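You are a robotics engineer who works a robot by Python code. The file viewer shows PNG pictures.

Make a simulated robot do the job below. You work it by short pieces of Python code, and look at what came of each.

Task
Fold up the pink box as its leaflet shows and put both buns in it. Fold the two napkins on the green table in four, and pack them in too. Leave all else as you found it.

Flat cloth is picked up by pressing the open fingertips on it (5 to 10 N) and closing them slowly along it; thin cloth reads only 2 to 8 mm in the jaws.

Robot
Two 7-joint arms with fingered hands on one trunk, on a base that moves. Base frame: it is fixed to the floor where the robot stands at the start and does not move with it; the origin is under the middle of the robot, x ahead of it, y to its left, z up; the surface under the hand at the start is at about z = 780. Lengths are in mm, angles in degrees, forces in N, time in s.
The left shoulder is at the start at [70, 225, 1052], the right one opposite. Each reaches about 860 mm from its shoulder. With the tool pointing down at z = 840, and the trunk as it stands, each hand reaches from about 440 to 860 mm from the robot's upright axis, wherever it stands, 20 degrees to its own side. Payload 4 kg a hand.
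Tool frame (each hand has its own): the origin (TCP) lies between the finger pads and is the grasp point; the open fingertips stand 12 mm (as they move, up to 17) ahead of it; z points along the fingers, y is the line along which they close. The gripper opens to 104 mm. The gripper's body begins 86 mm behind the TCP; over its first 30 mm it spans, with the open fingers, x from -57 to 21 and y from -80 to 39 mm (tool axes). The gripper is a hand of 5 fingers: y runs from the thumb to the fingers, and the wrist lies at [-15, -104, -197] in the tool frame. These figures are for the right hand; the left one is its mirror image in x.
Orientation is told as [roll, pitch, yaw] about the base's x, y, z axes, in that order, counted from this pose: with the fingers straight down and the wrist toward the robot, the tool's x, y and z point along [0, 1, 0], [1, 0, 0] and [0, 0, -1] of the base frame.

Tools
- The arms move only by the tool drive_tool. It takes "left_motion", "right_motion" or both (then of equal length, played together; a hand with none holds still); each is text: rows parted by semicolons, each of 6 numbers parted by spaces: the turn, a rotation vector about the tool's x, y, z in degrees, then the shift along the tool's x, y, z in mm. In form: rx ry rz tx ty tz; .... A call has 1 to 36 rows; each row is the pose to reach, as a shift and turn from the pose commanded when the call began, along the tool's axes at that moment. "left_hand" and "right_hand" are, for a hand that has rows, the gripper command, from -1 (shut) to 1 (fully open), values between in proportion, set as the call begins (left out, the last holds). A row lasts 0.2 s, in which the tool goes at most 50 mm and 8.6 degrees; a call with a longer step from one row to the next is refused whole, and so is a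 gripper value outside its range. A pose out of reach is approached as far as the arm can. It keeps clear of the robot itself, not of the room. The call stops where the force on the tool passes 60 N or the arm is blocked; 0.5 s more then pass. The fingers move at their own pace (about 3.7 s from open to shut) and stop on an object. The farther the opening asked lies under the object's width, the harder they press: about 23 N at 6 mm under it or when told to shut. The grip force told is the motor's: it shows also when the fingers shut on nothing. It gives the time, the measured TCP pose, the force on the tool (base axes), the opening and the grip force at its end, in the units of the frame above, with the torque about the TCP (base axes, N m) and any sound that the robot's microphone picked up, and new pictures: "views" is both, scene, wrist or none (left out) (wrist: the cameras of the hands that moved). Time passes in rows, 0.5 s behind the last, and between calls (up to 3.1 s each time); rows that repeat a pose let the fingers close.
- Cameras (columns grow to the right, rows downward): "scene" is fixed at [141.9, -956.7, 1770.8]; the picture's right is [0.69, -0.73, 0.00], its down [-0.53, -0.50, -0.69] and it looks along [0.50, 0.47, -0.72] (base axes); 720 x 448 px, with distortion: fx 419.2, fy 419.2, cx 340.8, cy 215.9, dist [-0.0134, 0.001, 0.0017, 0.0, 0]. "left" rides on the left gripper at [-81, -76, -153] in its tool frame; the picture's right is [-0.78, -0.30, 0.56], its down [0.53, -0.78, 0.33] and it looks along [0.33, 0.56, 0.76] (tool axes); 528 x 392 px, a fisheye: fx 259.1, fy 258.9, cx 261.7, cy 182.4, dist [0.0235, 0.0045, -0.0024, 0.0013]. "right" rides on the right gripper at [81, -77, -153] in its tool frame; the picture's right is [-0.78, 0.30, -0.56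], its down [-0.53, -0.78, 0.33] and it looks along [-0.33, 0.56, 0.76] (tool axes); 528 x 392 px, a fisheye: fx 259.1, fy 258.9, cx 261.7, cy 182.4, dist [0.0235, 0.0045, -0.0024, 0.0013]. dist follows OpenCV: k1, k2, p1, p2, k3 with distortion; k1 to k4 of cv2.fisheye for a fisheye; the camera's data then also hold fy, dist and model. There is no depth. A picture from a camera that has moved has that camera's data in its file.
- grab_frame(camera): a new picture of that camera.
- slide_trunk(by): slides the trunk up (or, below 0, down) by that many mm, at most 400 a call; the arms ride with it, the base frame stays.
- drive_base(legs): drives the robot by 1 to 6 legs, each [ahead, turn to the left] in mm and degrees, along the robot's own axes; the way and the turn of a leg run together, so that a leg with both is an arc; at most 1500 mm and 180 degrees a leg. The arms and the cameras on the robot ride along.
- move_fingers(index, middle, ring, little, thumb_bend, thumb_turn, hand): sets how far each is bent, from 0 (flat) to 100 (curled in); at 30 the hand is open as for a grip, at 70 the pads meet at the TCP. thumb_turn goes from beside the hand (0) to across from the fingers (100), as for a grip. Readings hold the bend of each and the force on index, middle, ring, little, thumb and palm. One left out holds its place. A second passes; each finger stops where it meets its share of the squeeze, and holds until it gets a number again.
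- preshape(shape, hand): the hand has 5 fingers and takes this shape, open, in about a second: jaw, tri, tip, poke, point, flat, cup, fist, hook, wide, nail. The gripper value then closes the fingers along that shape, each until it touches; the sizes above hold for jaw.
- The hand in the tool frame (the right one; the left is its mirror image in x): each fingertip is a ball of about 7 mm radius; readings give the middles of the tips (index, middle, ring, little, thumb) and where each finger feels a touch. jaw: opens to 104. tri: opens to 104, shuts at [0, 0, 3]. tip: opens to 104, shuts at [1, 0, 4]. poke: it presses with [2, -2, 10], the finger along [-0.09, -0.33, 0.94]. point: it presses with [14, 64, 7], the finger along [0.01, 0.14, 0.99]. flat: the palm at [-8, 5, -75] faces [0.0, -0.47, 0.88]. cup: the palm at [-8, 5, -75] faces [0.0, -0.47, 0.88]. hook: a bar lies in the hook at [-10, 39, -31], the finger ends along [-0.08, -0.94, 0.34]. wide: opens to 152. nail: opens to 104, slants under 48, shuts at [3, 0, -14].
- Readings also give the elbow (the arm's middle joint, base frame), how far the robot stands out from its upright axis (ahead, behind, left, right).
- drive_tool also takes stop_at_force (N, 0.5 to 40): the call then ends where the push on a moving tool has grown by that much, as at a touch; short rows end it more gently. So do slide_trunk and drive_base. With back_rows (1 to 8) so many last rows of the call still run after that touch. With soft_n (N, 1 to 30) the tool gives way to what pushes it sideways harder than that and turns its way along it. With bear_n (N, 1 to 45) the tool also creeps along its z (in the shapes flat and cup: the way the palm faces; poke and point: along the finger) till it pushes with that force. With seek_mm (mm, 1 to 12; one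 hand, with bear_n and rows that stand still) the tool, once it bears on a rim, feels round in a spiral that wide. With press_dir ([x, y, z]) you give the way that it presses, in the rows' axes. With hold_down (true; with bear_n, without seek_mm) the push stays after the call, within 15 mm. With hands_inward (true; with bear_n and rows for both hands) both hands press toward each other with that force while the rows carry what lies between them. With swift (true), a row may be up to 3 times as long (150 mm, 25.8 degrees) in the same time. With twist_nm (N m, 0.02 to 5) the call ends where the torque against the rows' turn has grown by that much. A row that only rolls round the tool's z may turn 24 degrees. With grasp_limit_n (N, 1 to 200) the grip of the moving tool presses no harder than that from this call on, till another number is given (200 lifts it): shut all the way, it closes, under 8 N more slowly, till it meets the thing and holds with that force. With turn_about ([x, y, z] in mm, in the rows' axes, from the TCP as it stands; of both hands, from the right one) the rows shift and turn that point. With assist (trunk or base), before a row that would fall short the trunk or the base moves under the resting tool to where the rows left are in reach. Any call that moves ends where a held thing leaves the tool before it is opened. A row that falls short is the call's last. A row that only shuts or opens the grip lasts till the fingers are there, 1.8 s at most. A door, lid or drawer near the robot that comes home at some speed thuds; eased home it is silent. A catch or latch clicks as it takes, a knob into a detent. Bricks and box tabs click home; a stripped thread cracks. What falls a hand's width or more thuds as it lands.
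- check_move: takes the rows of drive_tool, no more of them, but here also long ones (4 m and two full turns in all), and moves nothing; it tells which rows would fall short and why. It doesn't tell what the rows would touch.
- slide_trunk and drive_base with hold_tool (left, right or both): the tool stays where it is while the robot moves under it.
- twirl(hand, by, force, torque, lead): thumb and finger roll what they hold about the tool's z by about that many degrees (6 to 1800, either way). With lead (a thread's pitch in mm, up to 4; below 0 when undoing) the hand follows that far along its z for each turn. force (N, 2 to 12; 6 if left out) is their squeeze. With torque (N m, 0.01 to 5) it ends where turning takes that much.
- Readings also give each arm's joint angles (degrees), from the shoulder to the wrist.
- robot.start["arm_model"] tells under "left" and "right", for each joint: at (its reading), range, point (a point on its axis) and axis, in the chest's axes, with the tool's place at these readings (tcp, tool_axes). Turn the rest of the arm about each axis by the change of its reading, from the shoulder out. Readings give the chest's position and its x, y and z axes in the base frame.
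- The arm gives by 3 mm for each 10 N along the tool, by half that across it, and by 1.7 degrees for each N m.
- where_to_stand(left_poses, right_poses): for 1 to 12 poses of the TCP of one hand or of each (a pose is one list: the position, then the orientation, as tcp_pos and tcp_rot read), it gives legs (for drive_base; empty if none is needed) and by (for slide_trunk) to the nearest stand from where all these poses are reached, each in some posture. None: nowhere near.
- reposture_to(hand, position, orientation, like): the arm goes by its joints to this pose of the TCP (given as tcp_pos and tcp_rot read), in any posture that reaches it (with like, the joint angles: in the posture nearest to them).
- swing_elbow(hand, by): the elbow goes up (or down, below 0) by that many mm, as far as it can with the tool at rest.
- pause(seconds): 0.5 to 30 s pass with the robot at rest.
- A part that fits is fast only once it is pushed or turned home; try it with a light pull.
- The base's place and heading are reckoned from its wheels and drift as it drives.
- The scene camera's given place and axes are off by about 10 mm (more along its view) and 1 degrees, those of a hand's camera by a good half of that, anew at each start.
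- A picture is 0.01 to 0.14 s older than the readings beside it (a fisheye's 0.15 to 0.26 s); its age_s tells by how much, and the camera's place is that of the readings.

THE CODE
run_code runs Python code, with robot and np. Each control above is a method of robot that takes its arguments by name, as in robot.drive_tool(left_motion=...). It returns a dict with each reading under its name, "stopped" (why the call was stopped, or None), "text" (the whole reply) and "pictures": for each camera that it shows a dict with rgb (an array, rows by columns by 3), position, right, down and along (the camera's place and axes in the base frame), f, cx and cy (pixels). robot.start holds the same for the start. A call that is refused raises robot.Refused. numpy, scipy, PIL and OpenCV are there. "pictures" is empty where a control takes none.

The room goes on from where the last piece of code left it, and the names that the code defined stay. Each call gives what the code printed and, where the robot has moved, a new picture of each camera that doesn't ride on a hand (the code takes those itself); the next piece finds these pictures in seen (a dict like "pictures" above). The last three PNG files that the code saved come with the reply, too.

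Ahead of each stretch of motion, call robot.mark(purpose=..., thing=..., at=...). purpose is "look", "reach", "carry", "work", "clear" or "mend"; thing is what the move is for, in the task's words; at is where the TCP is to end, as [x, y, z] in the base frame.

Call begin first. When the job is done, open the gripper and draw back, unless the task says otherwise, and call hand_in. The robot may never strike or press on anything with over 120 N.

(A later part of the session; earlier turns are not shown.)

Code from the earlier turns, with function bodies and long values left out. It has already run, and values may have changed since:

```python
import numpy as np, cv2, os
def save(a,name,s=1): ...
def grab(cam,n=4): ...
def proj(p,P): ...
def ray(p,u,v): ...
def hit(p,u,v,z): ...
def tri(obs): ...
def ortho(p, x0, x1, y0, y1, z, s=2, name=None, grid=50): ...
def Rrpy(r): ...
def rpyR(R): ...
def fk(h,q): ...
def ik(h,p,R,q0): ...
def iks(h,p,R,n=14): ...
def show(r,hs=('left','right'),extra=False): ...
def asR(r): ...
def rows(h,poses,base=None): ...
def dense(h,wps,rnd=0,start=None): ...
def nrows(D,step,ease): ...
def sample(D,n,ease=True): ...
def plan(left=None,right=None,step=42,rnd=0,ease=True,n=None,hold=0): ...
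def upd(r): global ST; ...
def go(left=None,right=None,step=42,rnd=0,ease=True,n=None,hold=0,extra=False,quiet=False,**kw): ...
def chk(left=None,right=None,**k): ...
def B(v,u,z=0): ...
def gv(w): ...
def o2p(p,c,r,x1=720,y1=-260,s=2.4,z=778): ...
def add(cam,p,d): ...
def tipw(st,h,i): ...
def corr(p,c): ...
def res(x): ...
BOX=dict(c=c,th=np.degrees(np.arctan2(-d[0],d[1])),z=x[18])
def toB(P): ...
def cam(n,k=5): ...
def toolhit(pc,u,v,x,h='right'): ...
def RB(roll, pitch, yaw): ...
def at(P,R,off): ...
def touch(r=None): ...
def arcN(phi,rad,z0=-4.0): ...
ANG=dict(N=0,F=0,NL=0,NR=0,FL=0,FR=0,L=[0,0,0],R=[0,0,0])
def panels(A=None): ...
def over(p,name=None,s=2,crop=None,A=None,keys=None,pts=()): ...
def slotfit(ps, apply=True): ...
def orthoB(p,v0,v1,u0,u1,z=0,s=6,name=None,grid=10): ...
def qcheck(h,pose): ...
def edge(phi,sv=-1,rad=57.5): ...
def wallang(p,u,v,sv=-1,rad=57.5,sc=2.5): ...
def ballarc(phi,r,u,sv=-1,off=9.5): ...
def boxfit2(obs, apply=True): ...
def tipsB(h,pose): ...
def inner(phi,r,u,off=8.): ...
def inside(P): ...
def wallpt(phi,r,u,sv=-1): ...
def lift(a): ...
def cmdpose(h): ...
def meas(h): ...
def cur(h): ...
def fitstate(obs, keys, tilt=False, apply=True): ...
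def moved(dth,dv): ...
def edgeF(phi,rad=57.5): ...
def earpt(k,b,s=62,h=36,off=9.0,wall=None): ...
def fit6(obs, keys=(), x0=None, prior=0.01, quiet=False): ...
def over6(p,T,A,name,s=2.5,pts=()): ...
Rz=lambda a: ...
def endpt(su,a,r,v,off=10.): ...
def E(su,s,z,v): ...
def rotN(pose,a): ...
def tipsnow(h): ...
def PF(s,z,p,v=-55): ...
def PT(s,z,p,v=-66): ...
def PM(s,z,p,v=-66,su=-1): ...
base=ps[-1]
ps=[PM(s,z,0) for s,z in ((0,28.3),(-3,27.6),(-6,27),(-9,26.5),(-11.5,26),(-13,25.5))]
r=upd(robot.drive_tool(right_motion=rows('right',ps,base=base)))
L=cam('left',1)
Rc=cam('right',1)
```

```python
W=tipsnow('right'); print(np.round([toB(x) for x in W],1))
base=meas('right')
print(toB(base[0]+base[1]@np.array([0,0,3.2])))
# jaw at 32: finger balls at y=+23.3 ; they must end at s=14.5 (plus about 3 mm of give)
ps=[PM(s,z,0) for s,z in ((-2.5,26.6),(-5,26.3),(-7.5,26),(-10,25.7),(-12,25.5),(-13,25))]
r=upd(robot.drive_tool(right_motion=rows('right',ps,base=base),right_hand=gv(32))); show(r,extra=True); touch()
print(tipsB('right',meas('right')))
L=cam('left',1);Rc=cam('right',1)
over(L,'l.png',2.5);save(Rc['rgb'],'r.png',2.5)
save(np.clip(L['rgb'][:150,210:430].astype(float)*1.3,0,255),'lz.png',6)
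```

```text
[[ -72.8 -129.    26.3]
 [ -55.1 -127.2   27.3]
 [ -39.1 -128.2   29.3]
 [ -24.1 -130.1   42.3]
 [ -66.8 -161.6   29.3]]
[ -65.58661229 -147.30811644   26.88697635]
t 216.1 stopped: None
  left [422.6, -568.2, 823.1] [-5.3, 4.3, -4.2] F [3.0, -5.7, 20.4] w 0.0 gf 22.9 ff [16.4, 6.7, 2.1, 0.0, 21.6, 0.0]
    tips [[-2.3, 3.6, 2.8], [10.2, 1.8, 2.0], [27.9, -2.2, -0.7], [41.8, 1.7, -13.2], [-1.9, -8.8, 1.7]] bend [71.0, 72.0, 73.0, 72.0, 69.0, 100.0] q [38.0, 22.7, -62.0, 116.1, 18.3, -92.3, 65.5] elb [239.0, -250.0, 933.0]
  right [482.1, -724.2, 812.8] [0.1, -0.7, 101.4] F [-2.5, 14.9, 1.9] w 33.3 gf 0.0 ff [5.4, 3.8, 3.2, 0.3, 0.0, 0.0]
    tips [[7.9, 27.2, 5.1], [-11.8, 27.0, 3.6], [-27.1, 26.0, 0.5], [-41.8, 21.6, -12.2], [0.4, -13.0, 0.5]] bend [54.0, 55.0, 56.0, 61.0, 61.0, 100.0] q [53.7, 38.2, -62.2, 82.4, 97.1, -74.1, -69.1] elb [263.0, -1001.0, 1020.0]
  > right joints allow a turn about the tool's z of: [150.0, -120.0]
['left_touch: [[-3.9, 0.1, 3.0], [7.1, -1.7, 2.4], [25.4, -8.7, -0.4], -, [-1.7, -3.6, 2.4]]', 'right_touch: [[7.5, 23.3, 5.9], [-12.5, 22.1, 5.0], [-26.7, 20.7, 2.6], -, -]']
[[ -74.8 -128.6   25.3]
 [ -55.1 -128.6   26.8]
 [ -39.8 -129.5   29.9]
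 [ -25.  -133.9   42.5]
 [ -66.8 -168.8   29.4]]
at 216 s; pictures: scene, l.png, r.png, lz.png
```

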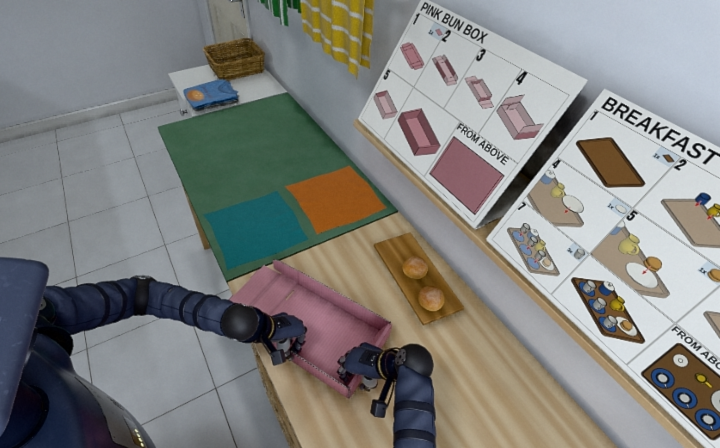

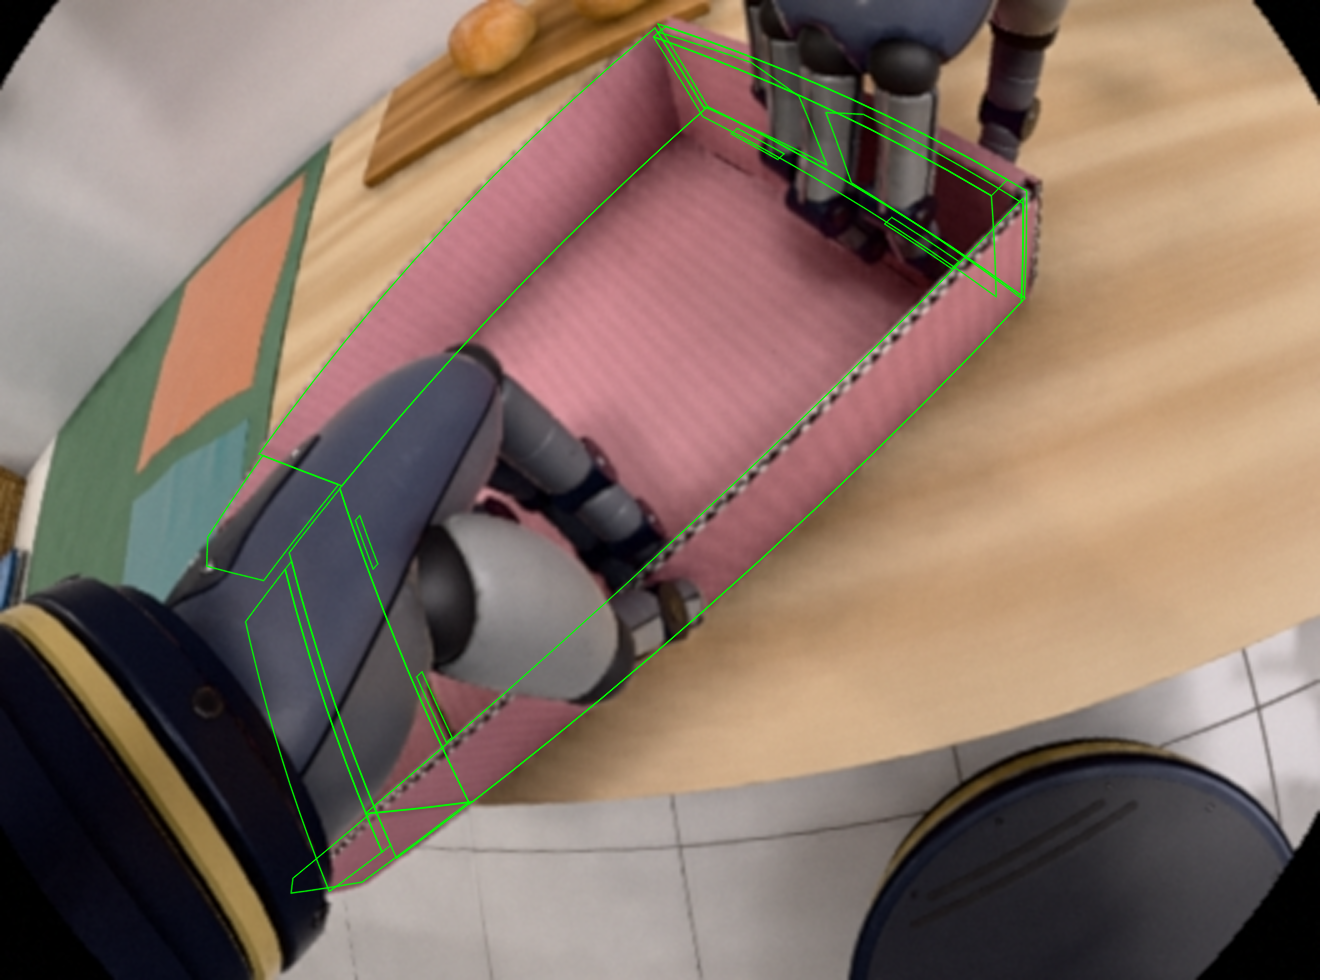

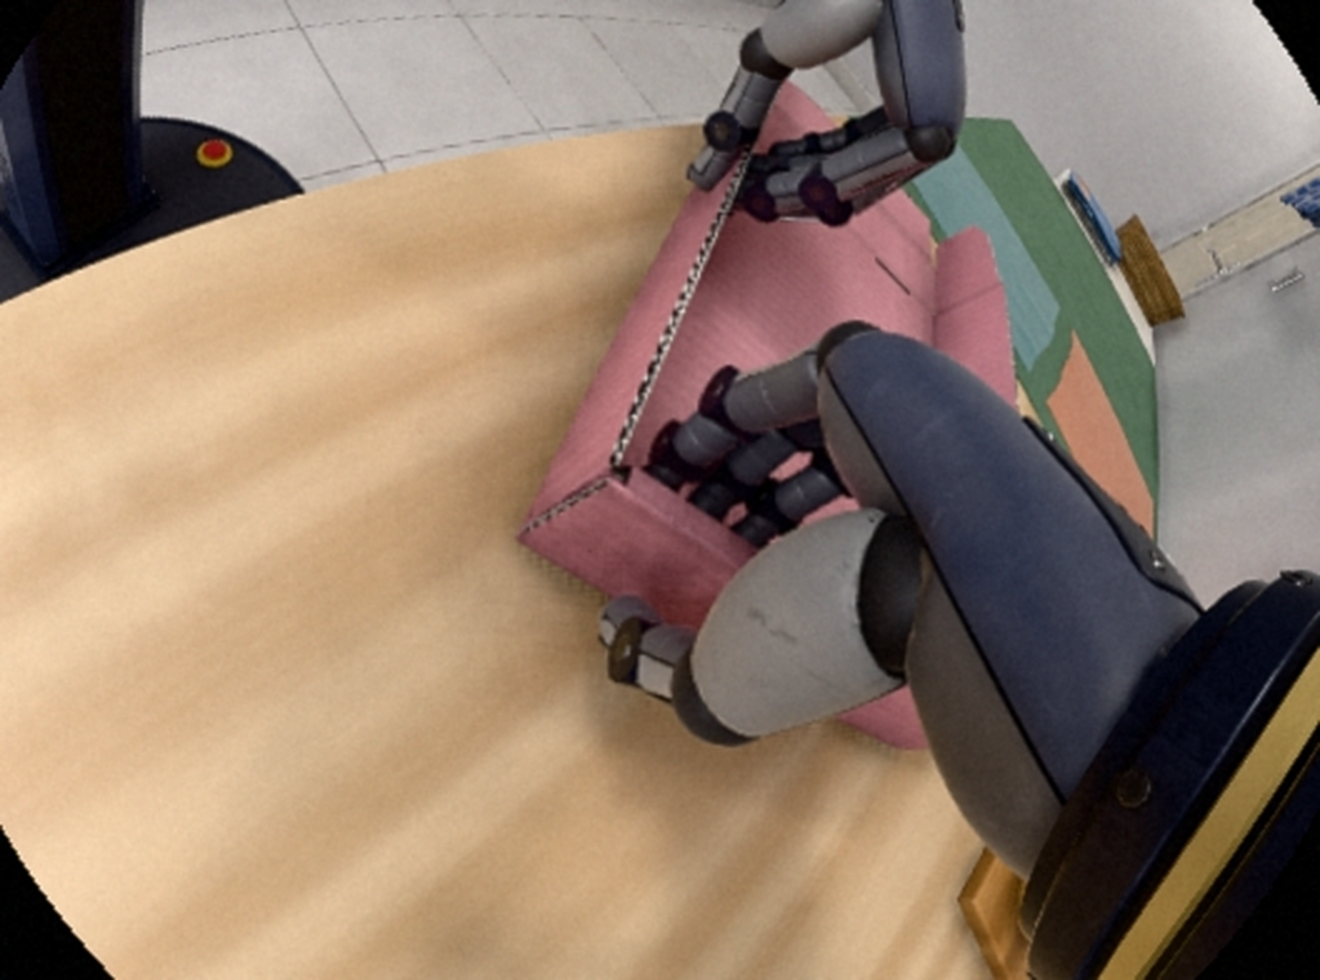

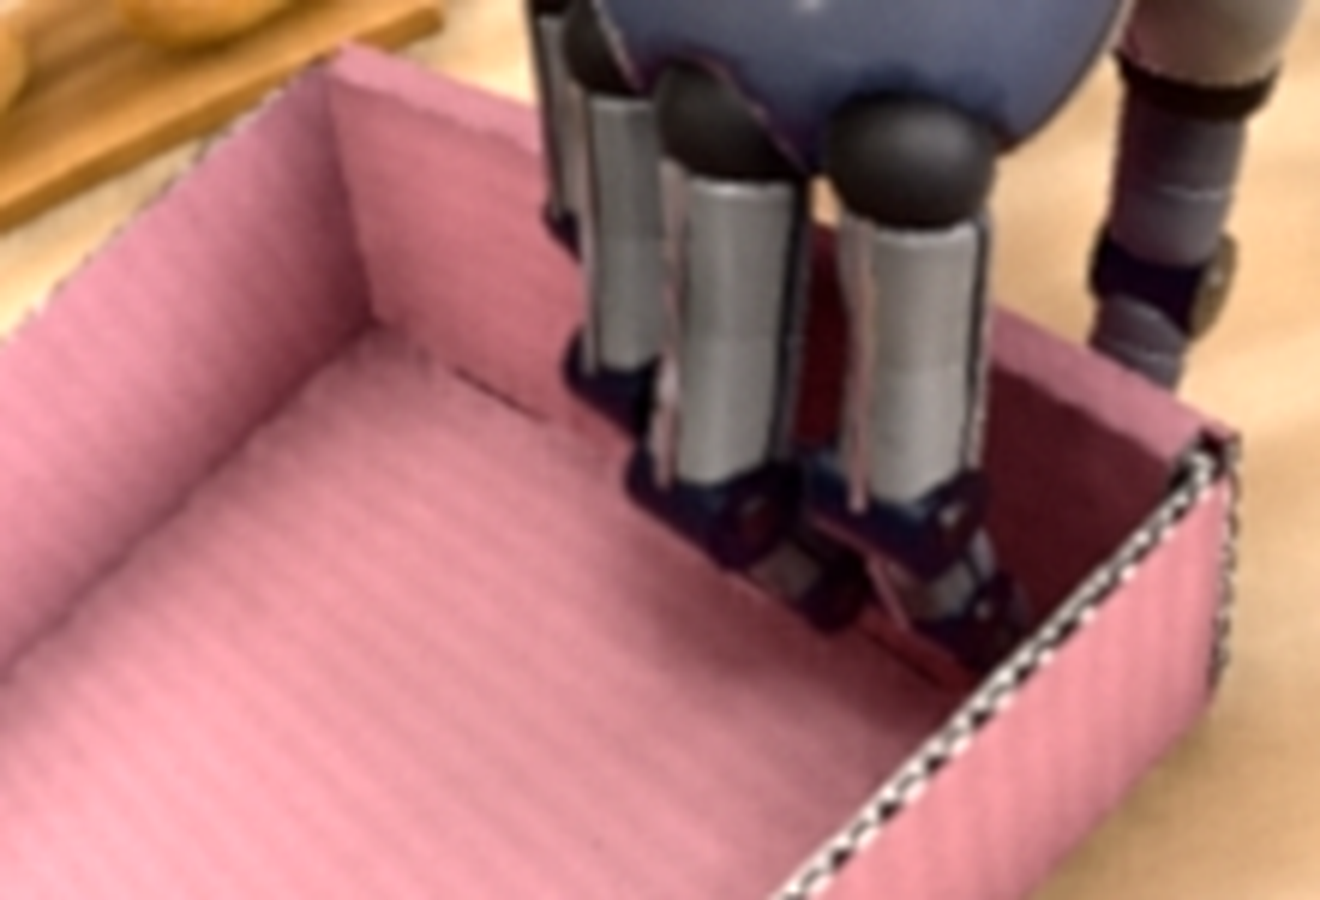

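```python
base=ps[-1]
BOX['c']=BOX['c']-1.2*(B(0,1)-B(0,0))[:2]
ps=[PM(s,z,p) for s,z,p in ((-4,24,0),(0,19,0),(3,15,0),(3.5,14,0))]
r=upd(robot.drive_tool(right_motion=rows('right',ps,base=base))); show(r,['right'],extra=True)
base=ps[-1]
ps=[base]*6
r=upd(robot.drive_tool(right_motion=rows('right',ps,base=base),right_hand=-1)); show(r,extra=True); touch()
print(tipsB('right',meas('right')))
L=cam('left',1);Rc=cam('right',1)
save(Rc['rgb'],'r.png',2.5)
save(np.clip(L['rgb'][:150,210:430].astype(float)*1.3,0,255),'lz.png',6)
```

```text
t 217.4 stopped: None
  right [480.7, -715.2, 801.6] [0.1, -0.4, 100.9] F [0.5, 3.0, 4.7] w 29.6 gf 0.1 ff [2.7, 0.3, 0.0, 0.1, 0.7, 0.0]
    tips [[5.7, 21.9, 3.9], [-11.6, 22.9, 2.8], [-26.9, 22.3, 1.5], [-41.8, 21.6, -12.2], [0.0, -15.2, 1.2]] bend [58.0, 58.0, 58.0, 61.0, 60.0, 100.0] q [52.9, 36.9, -62.8, 82.1, 95.5, -72.8, -68.1] elb [264.0, -995.0, 1014.0]
  > right joints allow a turn about the tool's z of: [150.0, -120.0]
t 219.0 stopped: None
  left [422.6, -568.8, 823.0] [-5.2, 4.4, -4.2] F [2.0, -3.9, 20.1] w 0.0 gf 23.0 ff [16.1, 6.7, 2.0, 0.1, 21.7, 0.1]
    tips [[-2.3, 3.6, 2.8], [9.8, 0.6, 1.7], [27.9, -2.2, -0.7], [41.8, 1.7, -13.2], [-1.9, -8.8, 1.7]] bend [71.0, 72.0, 73.0, 72.0, 68.0, 100.0] q [38.0, 22.7, -62.0, 116.1, 18.3, -92.3, 65.5] elb [239.0, -250.0, 933.0]
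  right [480.5, -714.8, 801.1] [0.2, -0.4, 101.1] F [-0.6, 2.4, 4.3] w 24.5 gf 23.6 ff [12.3, 4.3, 3.1, 0.0, 18.4, 0.0]
    tips [[5.0, 19.3, 3.4], [-10.8, 20.9, 2.9], [-27.8, 19.8, 1.2], [-41.4, 17.6, -11.4], [0.4, -14.0, 1.3]] bend [60.0, 60.0, 60.0, 64.0, 63.0, 100.0] q [52.9, 36.8, -62.8, 82.0, 95.6, -72.8, -68.4] elb [264.0, -994.0, 1014.0]
  > right joints allow a turn about the tool's z of: [150.0, -120.0]
['left_touch: [[-3.3, 0.3, 3.4], [8.0, -2.3, 3.1], [26.0, -7.8, -0.2], -, [-1.1, -4.6, 1.7]]', 'right_touch: [[5.0, 15.3, 5.7], [-10.5, 16.1, 5.3], [-28.7, 14.7, 2.9], -, [0.4, -8.5, 1.9]]']
[[ -71.5 -125.8   15.1]
 [ -55.7 -124.1   15.6]
 [ -38.7 -125.1   17.2]
 [ -25.1 -127.3   29.8]
 [ -66.7 -159.    17. ]]
at 219 s; pictures: scene, r.png, lz.png
```

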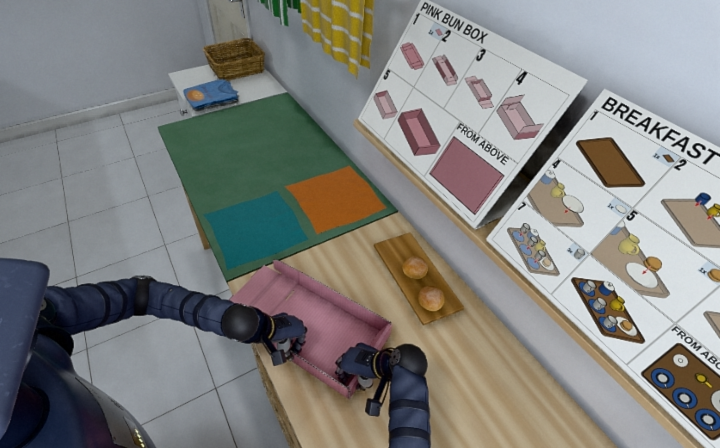

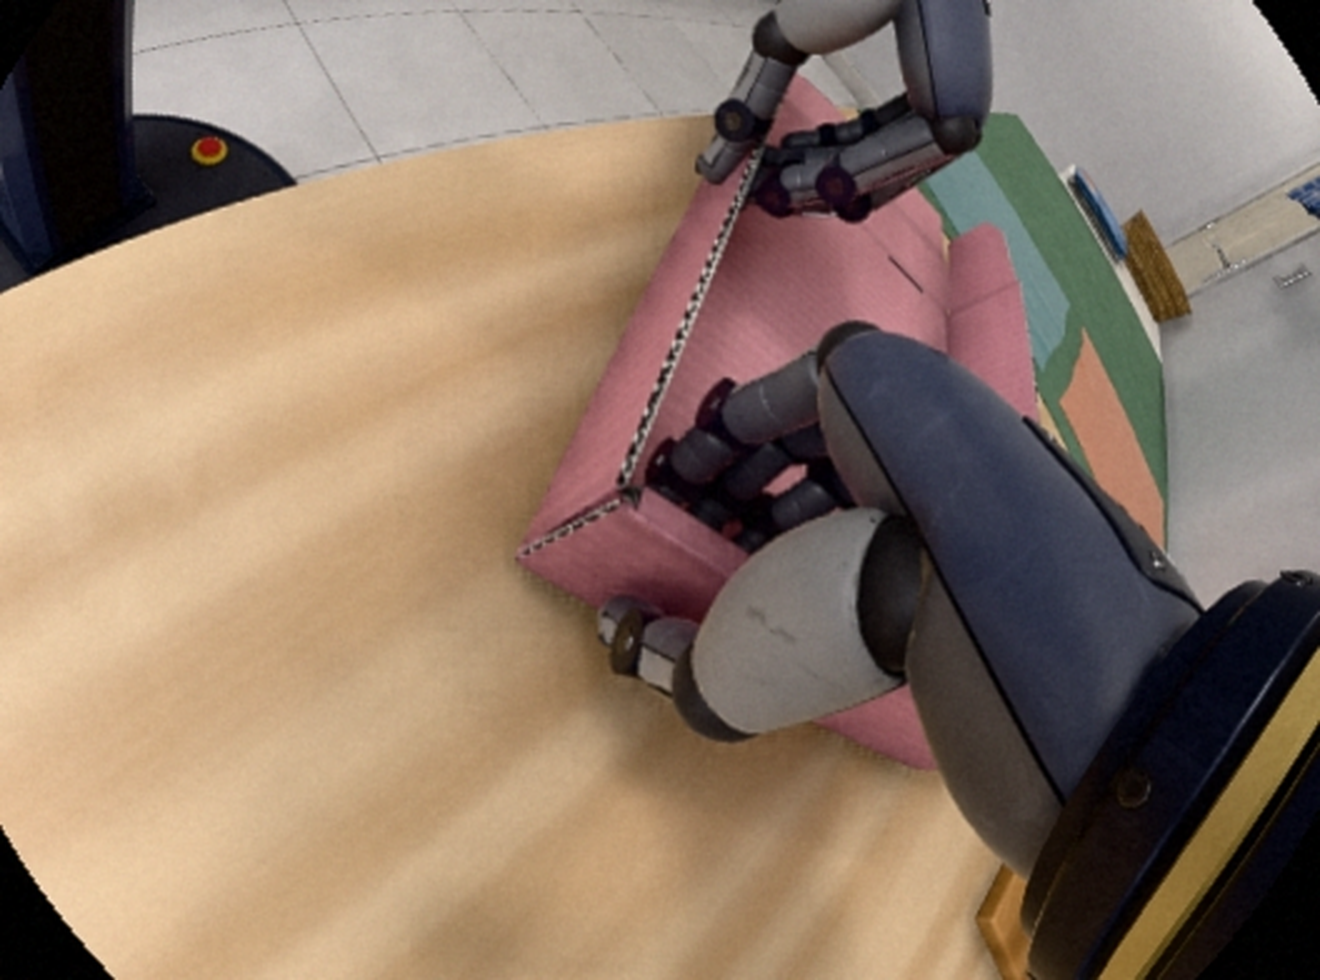

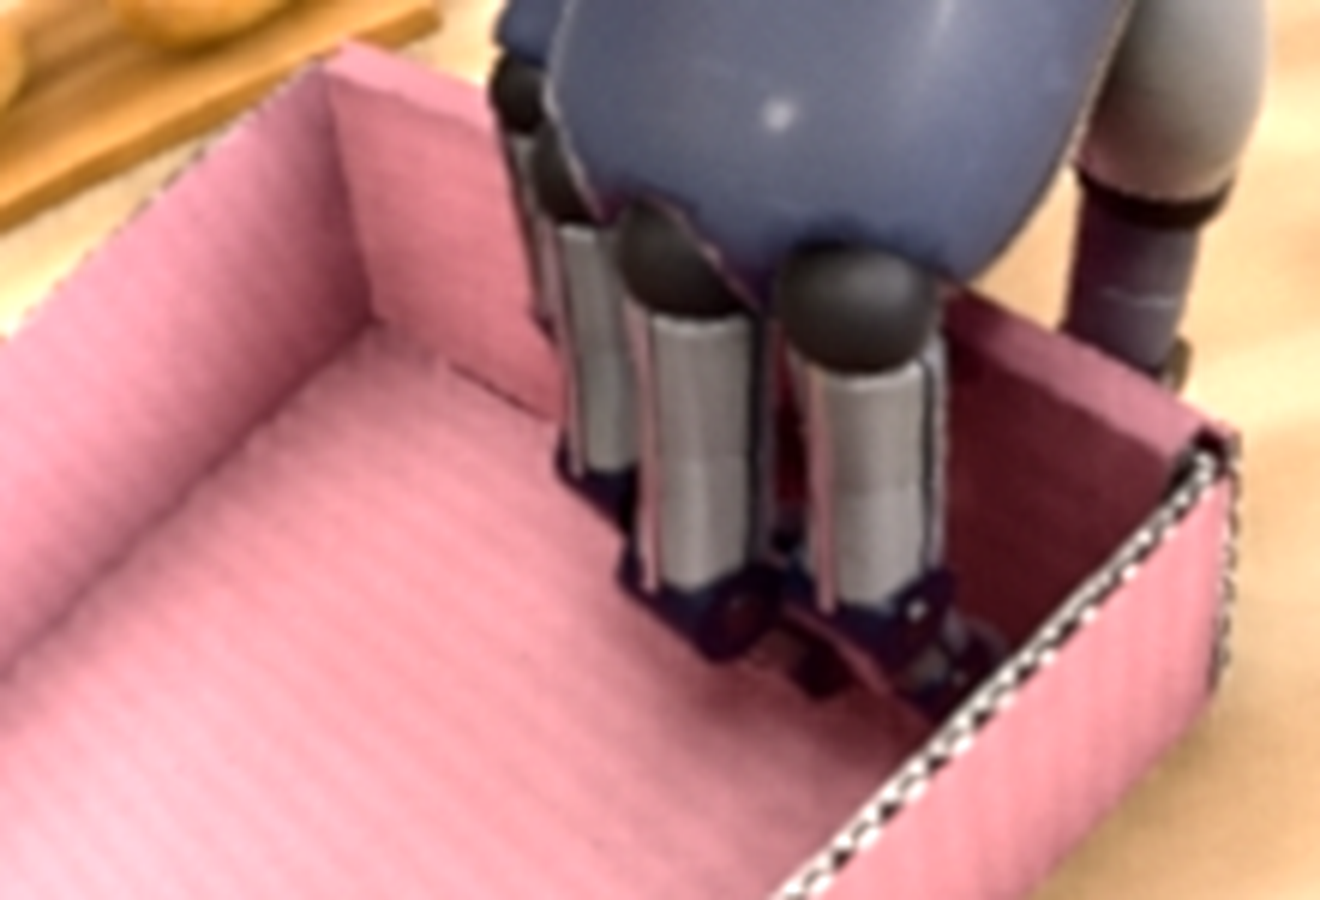

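```python
base=ps[-1]
T=np.array([0.4,-14,1.3]); P=base[0]+base[1]@T
ps=[at(P+np.array([0,0,dz]),RB(0,p,90),T) for p,dz in ((-2.5,.7),(-5,1.4),(-7.5,2),(-10,2),(-12,2),(-12,2),(-12,2))]
r=upd(robot.drive_tool(right_motion=rows('right',ps,base=base))); show(r,extra=True); touch()
print(tipsB('right',meas('right')))
L=cam('left',1);Rc=cam('right',1)
save(Rc['rgb'],'r.png',2.5)
save(np.clip(L['rgb'][:150,210:430].astype(float)*1.3,0,255),'lz.png',6)
```

```text
t 220.5 stopped: None
  left [422.3, -568.9, 822.9] [-5.2, 4.4, -4.2] F [0.5, -3.6, 20.5] w 0.0 gf 23.2 ff [15.8, 6.6, 1.8, 0.1, 22.3, 0.0]
    tips [[-2.3, 3.6, 2.8], [9.8, 0.6, 1.7], [27.9, -2.2, -0.7], [41.8, 1.7, -13.2], [-2.2, -9.6, 0.9]] bend [71.0, 72.0, 73.0, 72.0, 68.0, 100.0] q [38.0, 22.7, -62.0, 116.2, 18.4, -92.4, 65.5] elb [239.0, -250.0, 933.0]
  right [480.9, -716.7, 802.7] [0.0, -11.6, 100.9] F [-0.2, 4.5, -6.4] w 22.4 gf 22.6 ff [9.9, 3.4, 3.0, 1.5, 17.9, 0.0]
    tips [[5.5, 20.0, 3.9], [-10.8, 20.9, 2.9], [-27.8, 19.8, 1.2], [-41.4, 17.6, -11.4], [-0.1, -11.7, 0.6]] bend [60.0, 60.0, 60.0, 64.0, 63.0, 100.0] q [48.4, 37.5, -57.1, 77.3, 105.5, -73.1, -78.4] elb [250.0, -998.0, 1000.0]
  > right joints allow a turn about the tool's z of: [220.0, -110.0]
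['left_touch: [[-3.1, 0.5, 3.0], [7.8, -2.5, 4.0], [24.8, -8.2, 0.3], -, [-1.3, -4.0, 1.8]]', 'right_touch: [[6.5, 16.2, 4.9], [-11.3, 15.3, 4.1], [-28.3, 14.8, 0.5], [-42.2, 12.5, -11.4], [0.0, -6.9, 2.5]]']
[[ -71.9 -126.6   20.2]
 [ -55.6 -125.9   21.3]
 [ -38.6 -127.3   22.8]
 [ -25.  -132.    34.7]
 [ -66.2 -158.3   17. ]]
at 221 s; pictures: scene, r.png, lz.png
```

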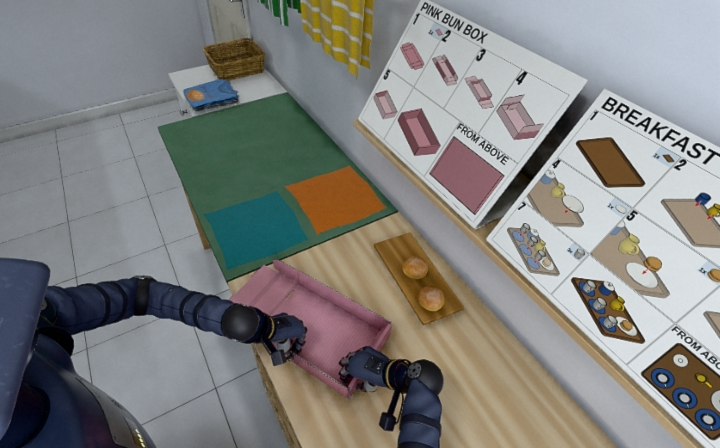

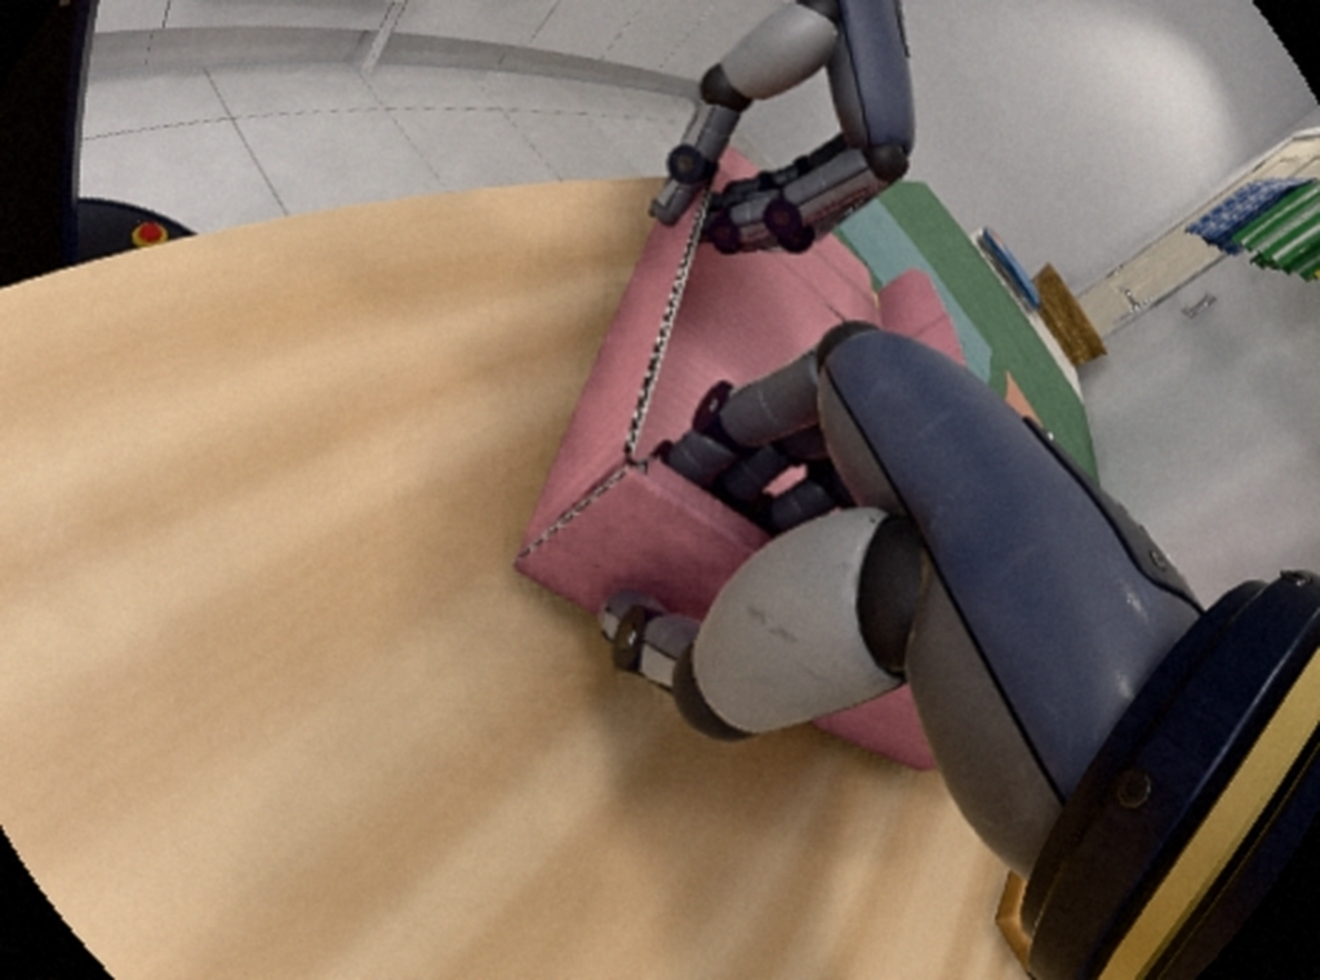

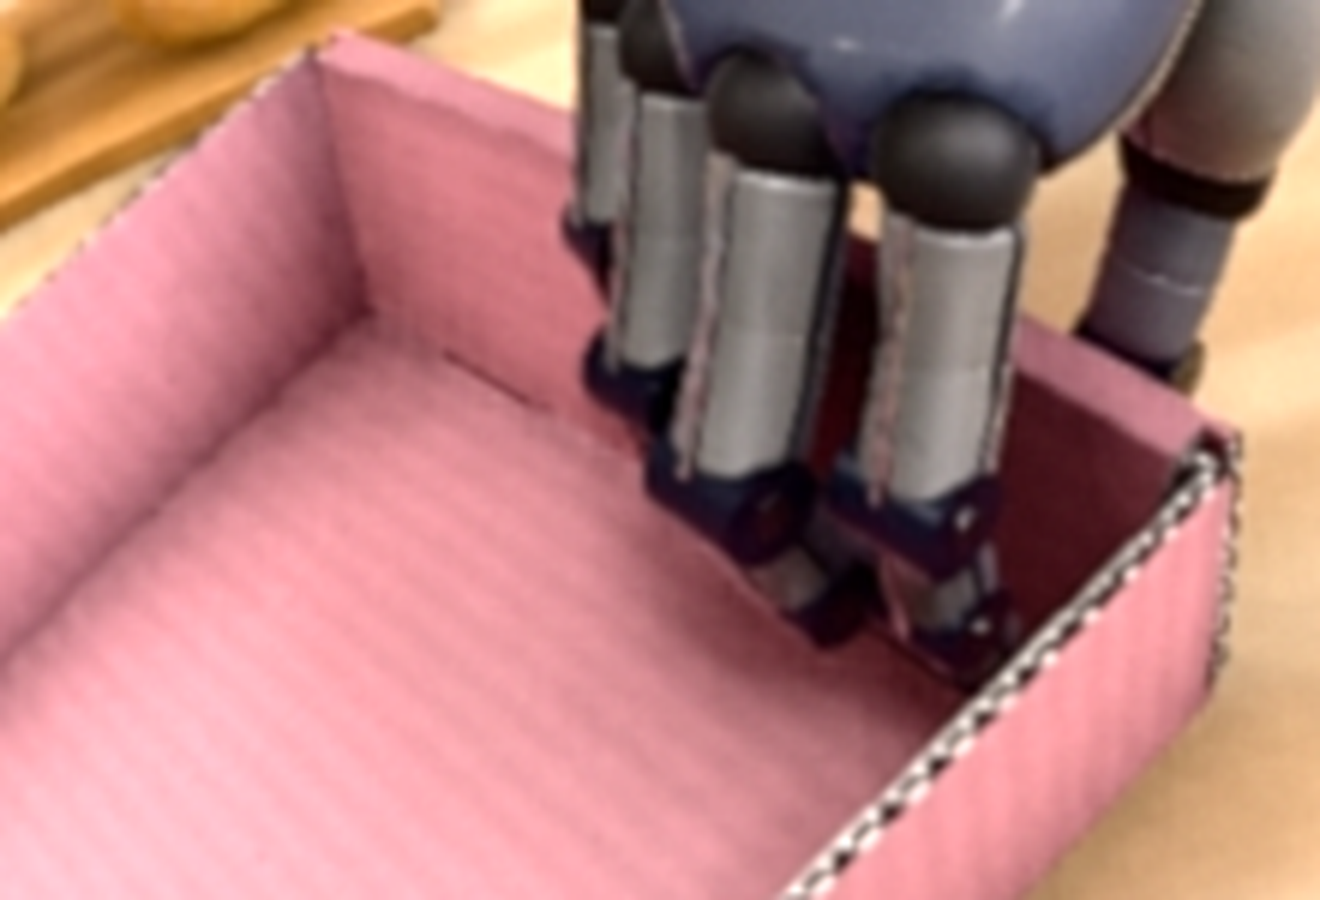

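```python
L=cam('left',6);Rc=cam('right',6)
def hitv(p,u,v,vv):
    r=ray(p,u,v); n=B(1,0)-B(0,0); t=((B(vv,0)-p['position'])@n)/(r@n); q=toB(p['position']+t*r); return q
def sz(q,su=-1): return np.round([147.5-su*q[1],q[2]],1)
for nm,(a,b) in dict(rimouter=(338,33),c2=(327,70),bot=(368,310)).items():
    print(nm,sz(hitv(L,210+(a+.5)/6-.5,(b+.5)/6-.5,91)))
for a,b in ((445,352),(545,408)): print(toB(hit(L,210+(a+.5)/6-.5,(b+.5)/6-.5,BOX['z']+2)))
def crop(p,x0,x1,y0,y1,s,name,g=1.0):
    a=np.clip(np.asarray(p['rgb'],float)[y0:y1,x0:x1]*g,0,255); save(a,name,s)
crop(L,245,325,0,80,13,'a.png',1.3); crop(L,370,430,55,125,14,'b.png',1.5); crop(Rc,195,315,160,250,10,'c.png',1.5)
```

```text
rimouter [-3.1 62.6]
c2 [ 2.9 57.7]
bot [23.4  6. ]
[  68.23358552 -125.96231408    2.        ]
[  36.24024817 -126.3902455     2.        ]
at 221 s; pictures: a.png, b.png, c.png
```

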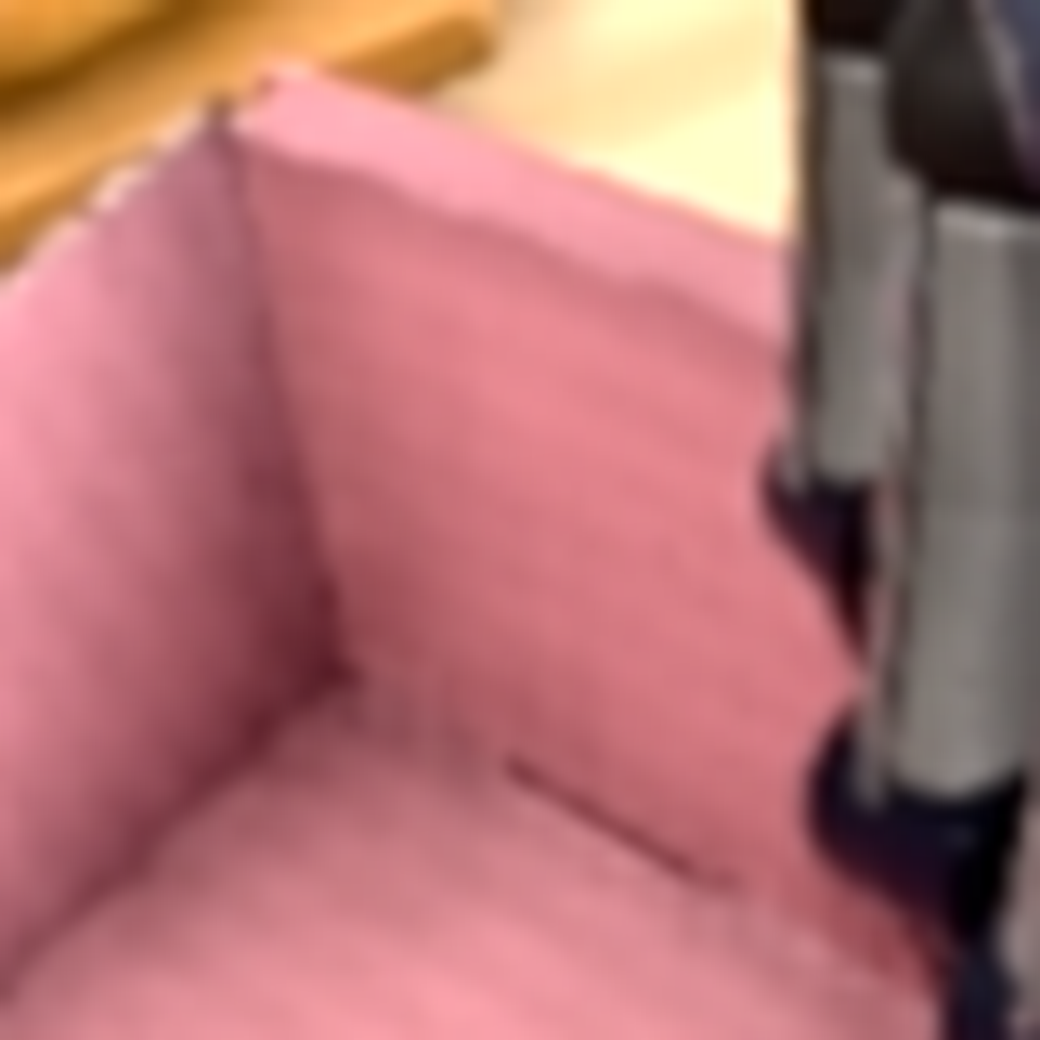

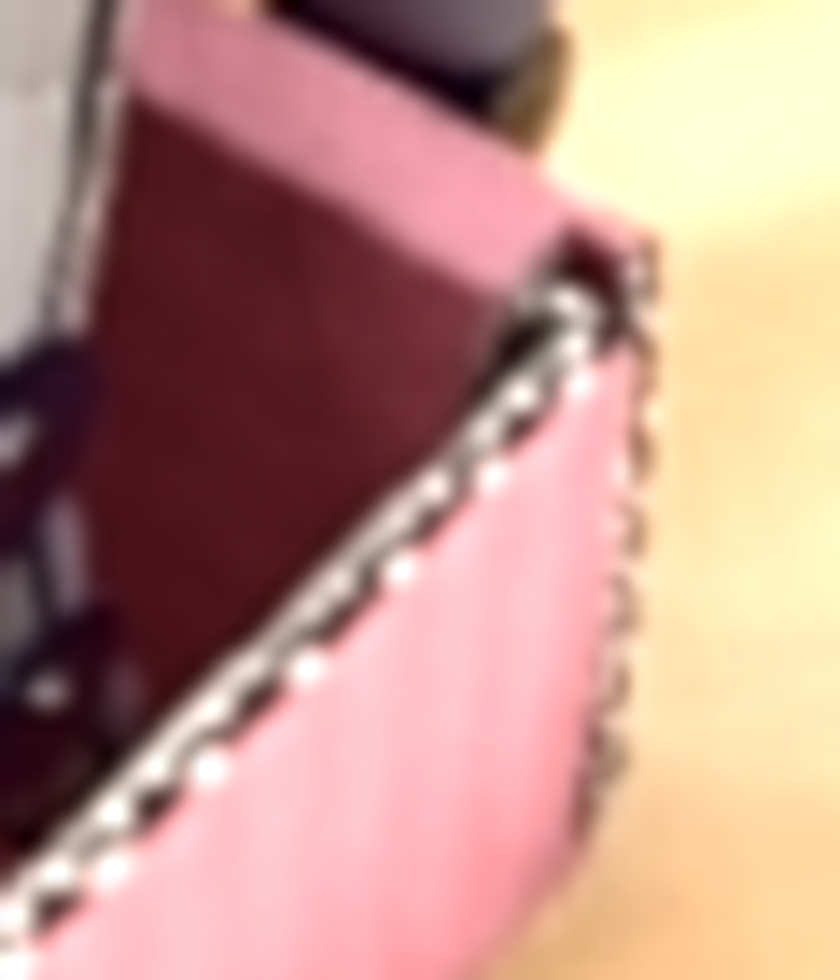

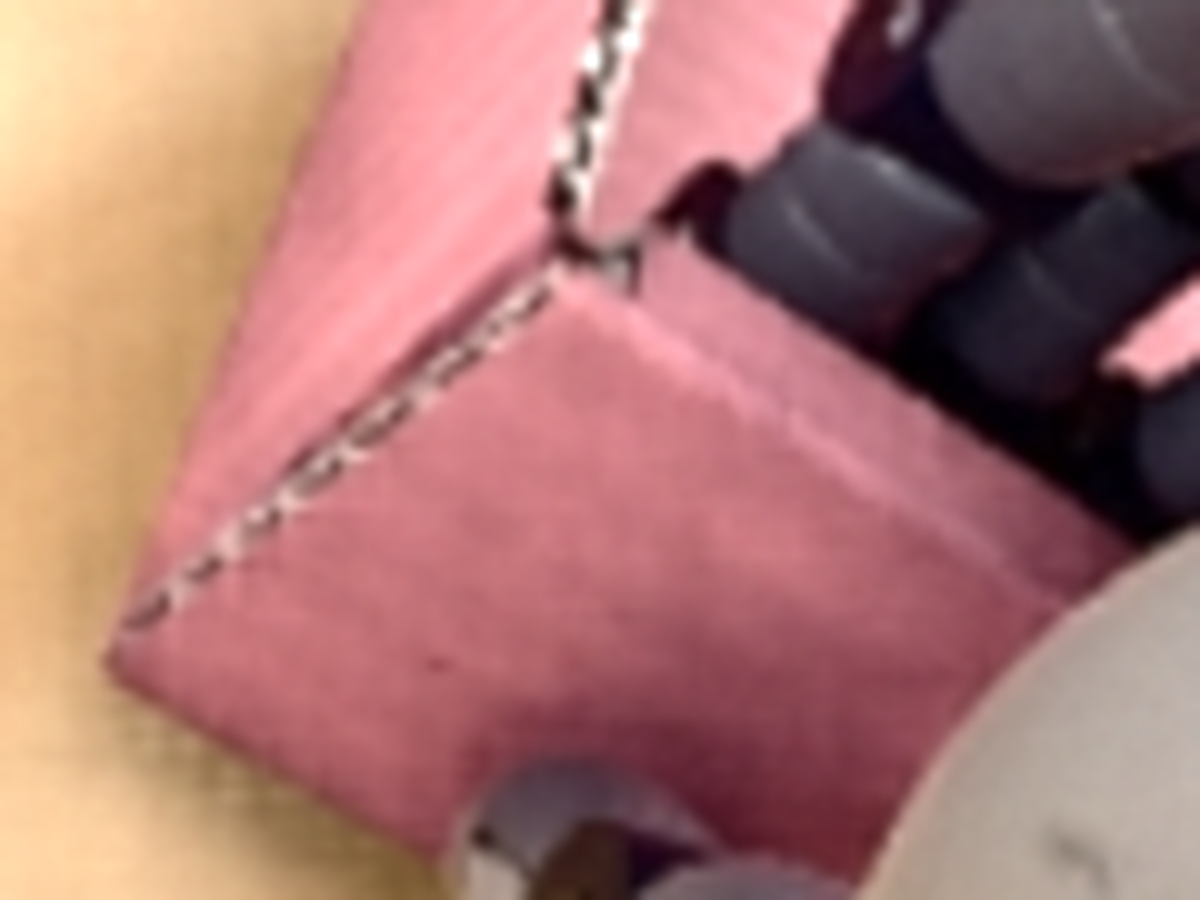

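```python
base=ps[-1]
MID=np.array([0,4.3,2.3])
def PP(s,z,p): return at(E(-1,s,z,-66),RB(0,p,90),MID)
print(sz(toB(base[0]+base[1]@MID)))
a=[PP(6.5,15,-6),PP(7,12,0),PP(7.2,9.5,5),PP(7.2,8.5,8)]
print(tipsB('right',a[-1]))
r=upd(robot.drive_tool(right_motion=rows('right',a,base=base))); show(r,['right'],extra=True); print(tipsB('right',meas('right')))
base=a[-1]
if not r['stopped']:
    ps=[PP(s,z,p) for s,z,p in ((2,10,7),(-2,11,4),(-3,11.5,0),(-4,12,-4),(-5,12.5,-8),(-6,13,-12),(-6.5,13,-14),(-6.5,13,-14))]
    r=upd(robot.drive_tool(right_motion=rows('right',ps,base=base))); show(r,extra=True); touch()
    print(tipsB('right',meas('right')))
L=cam('left',1);Rc=cam('right',1)
save(Rc['rgb'],'r.png',2.5)
crop(L,210,430,0,150,6,'lz.png',1.3)
```

```text
[ 7.6 20.7]
[[ -71.5 -125.     4.7]
 [ -55.2 -123.9    5.6]
 [ -38.2 -124.8    7.4]
 [ -24.6 -125.2   20.2]
 [ -65.9 -155.9   12.4]]
t 221.8 stopped: None
  right [481.4, -712.4, 802.7] [-0.6, 6.6, 100.8] F [-4.7, 0.7, 14.2] w 21.4 gf 23.6 ff [20.1, 5.9, 3.0, 0.0, 19.8, 0.0]
    tips [[7.7, 18.3, 3.4], [-11.0, 19.9, 2.4], [-27.0, 17.2, 0.3], [-41.7, 16.8, -13.5], [1.4, -15.5, 1.6]] bend [62.0, 61.0, 63.0, 65.0, 63.0, 100.0] q [56.1, 35.9, -66.8, 84.7, 89.4, -73.1, -61.8] elb [275.0, -989.0, 1023.0]
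  > right joints allow a turn about the tool's z of: [170.0, -130.0]
[[ -72.7 -125.1   14.4]
 [ -54.1 -123.3   15.4]
 [ -38.1 -125.8   18. ]
 [ -23.5 -124.6   31.9]
 [ -66.4 -158.4   20.2]]
t 223.6 stopped: None
  left [422.3, -570.1, 822.8] [-5.5, 4.3, -4.3] F [4.3, -8.4, 18.8] w 0.0 gf 23.1 ff [15.9, 6.7, 2.3, 0.0, 21.2, 0.0]
    tips [[-2.3, 3.6, 2.8], [10.3, 2.3, 1.8], [27.9, -2.2, -0.7], [41.8, 1.7, -13.2], [-2.7, -7.2, 2.6]] bend [71.0, 72.0, 73.0, 72.0, 69.0, 100.0] q [38.0, 22.5, -62.1, 116.1, 18.4, -92.2, 65.5] elb [239.0, -251.0, 932.0]
  right [482.5, -723.8, 800.0] [-0.3, -14.4, 101.7] F [-4.2, 14.6, 1.7] w 23.1 gf 23.3 ff [13.1, 5.7, 4.7, 4.8, 14.1, 0.0]
    tips [[6.3, 21.9, 4.5], [-11.9, 22.7, 4.4], [-26.4, 22.0, 0.8], [-41.5, 21.2, -11.9], [1.3, -6.5, -0.9]] bend [58.0, 58.0, 59.0, 62.0, 64.0, 100.0] q [47.8, 37.6, -56.2, 74.4, 108.9, -74.3, -83.1] elb [248.0, -999.0, 997.0]
  > right joints allow a turn about the tool's z of: [220.0, -110.0]
['left_touch: [[-2.6, -0.3, 3.8], [7.5, -1.9, 4.0], [25.7, -9.0, 0.6], -, [-2.5, -3.9, 1.9]]', 'right_touch: [[5.6, 18.2, 3.7], [-11.0, 16.4, 3.5], [-27.3, 17.0, 0.6], [-42.5, 16.4, -12.6], [0.9, -2.0, -0.2]]']
[[ -72.8 -132.    18.3]
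 [ -54.6 -131.    18.7]
 [ -40.1 -132.4   22.1]
 [ -25.  -136.1   34.3]
 [ -67.3 -160.8   16.5]]
at 224 s; pictures: scene, r.png, lz.png
```

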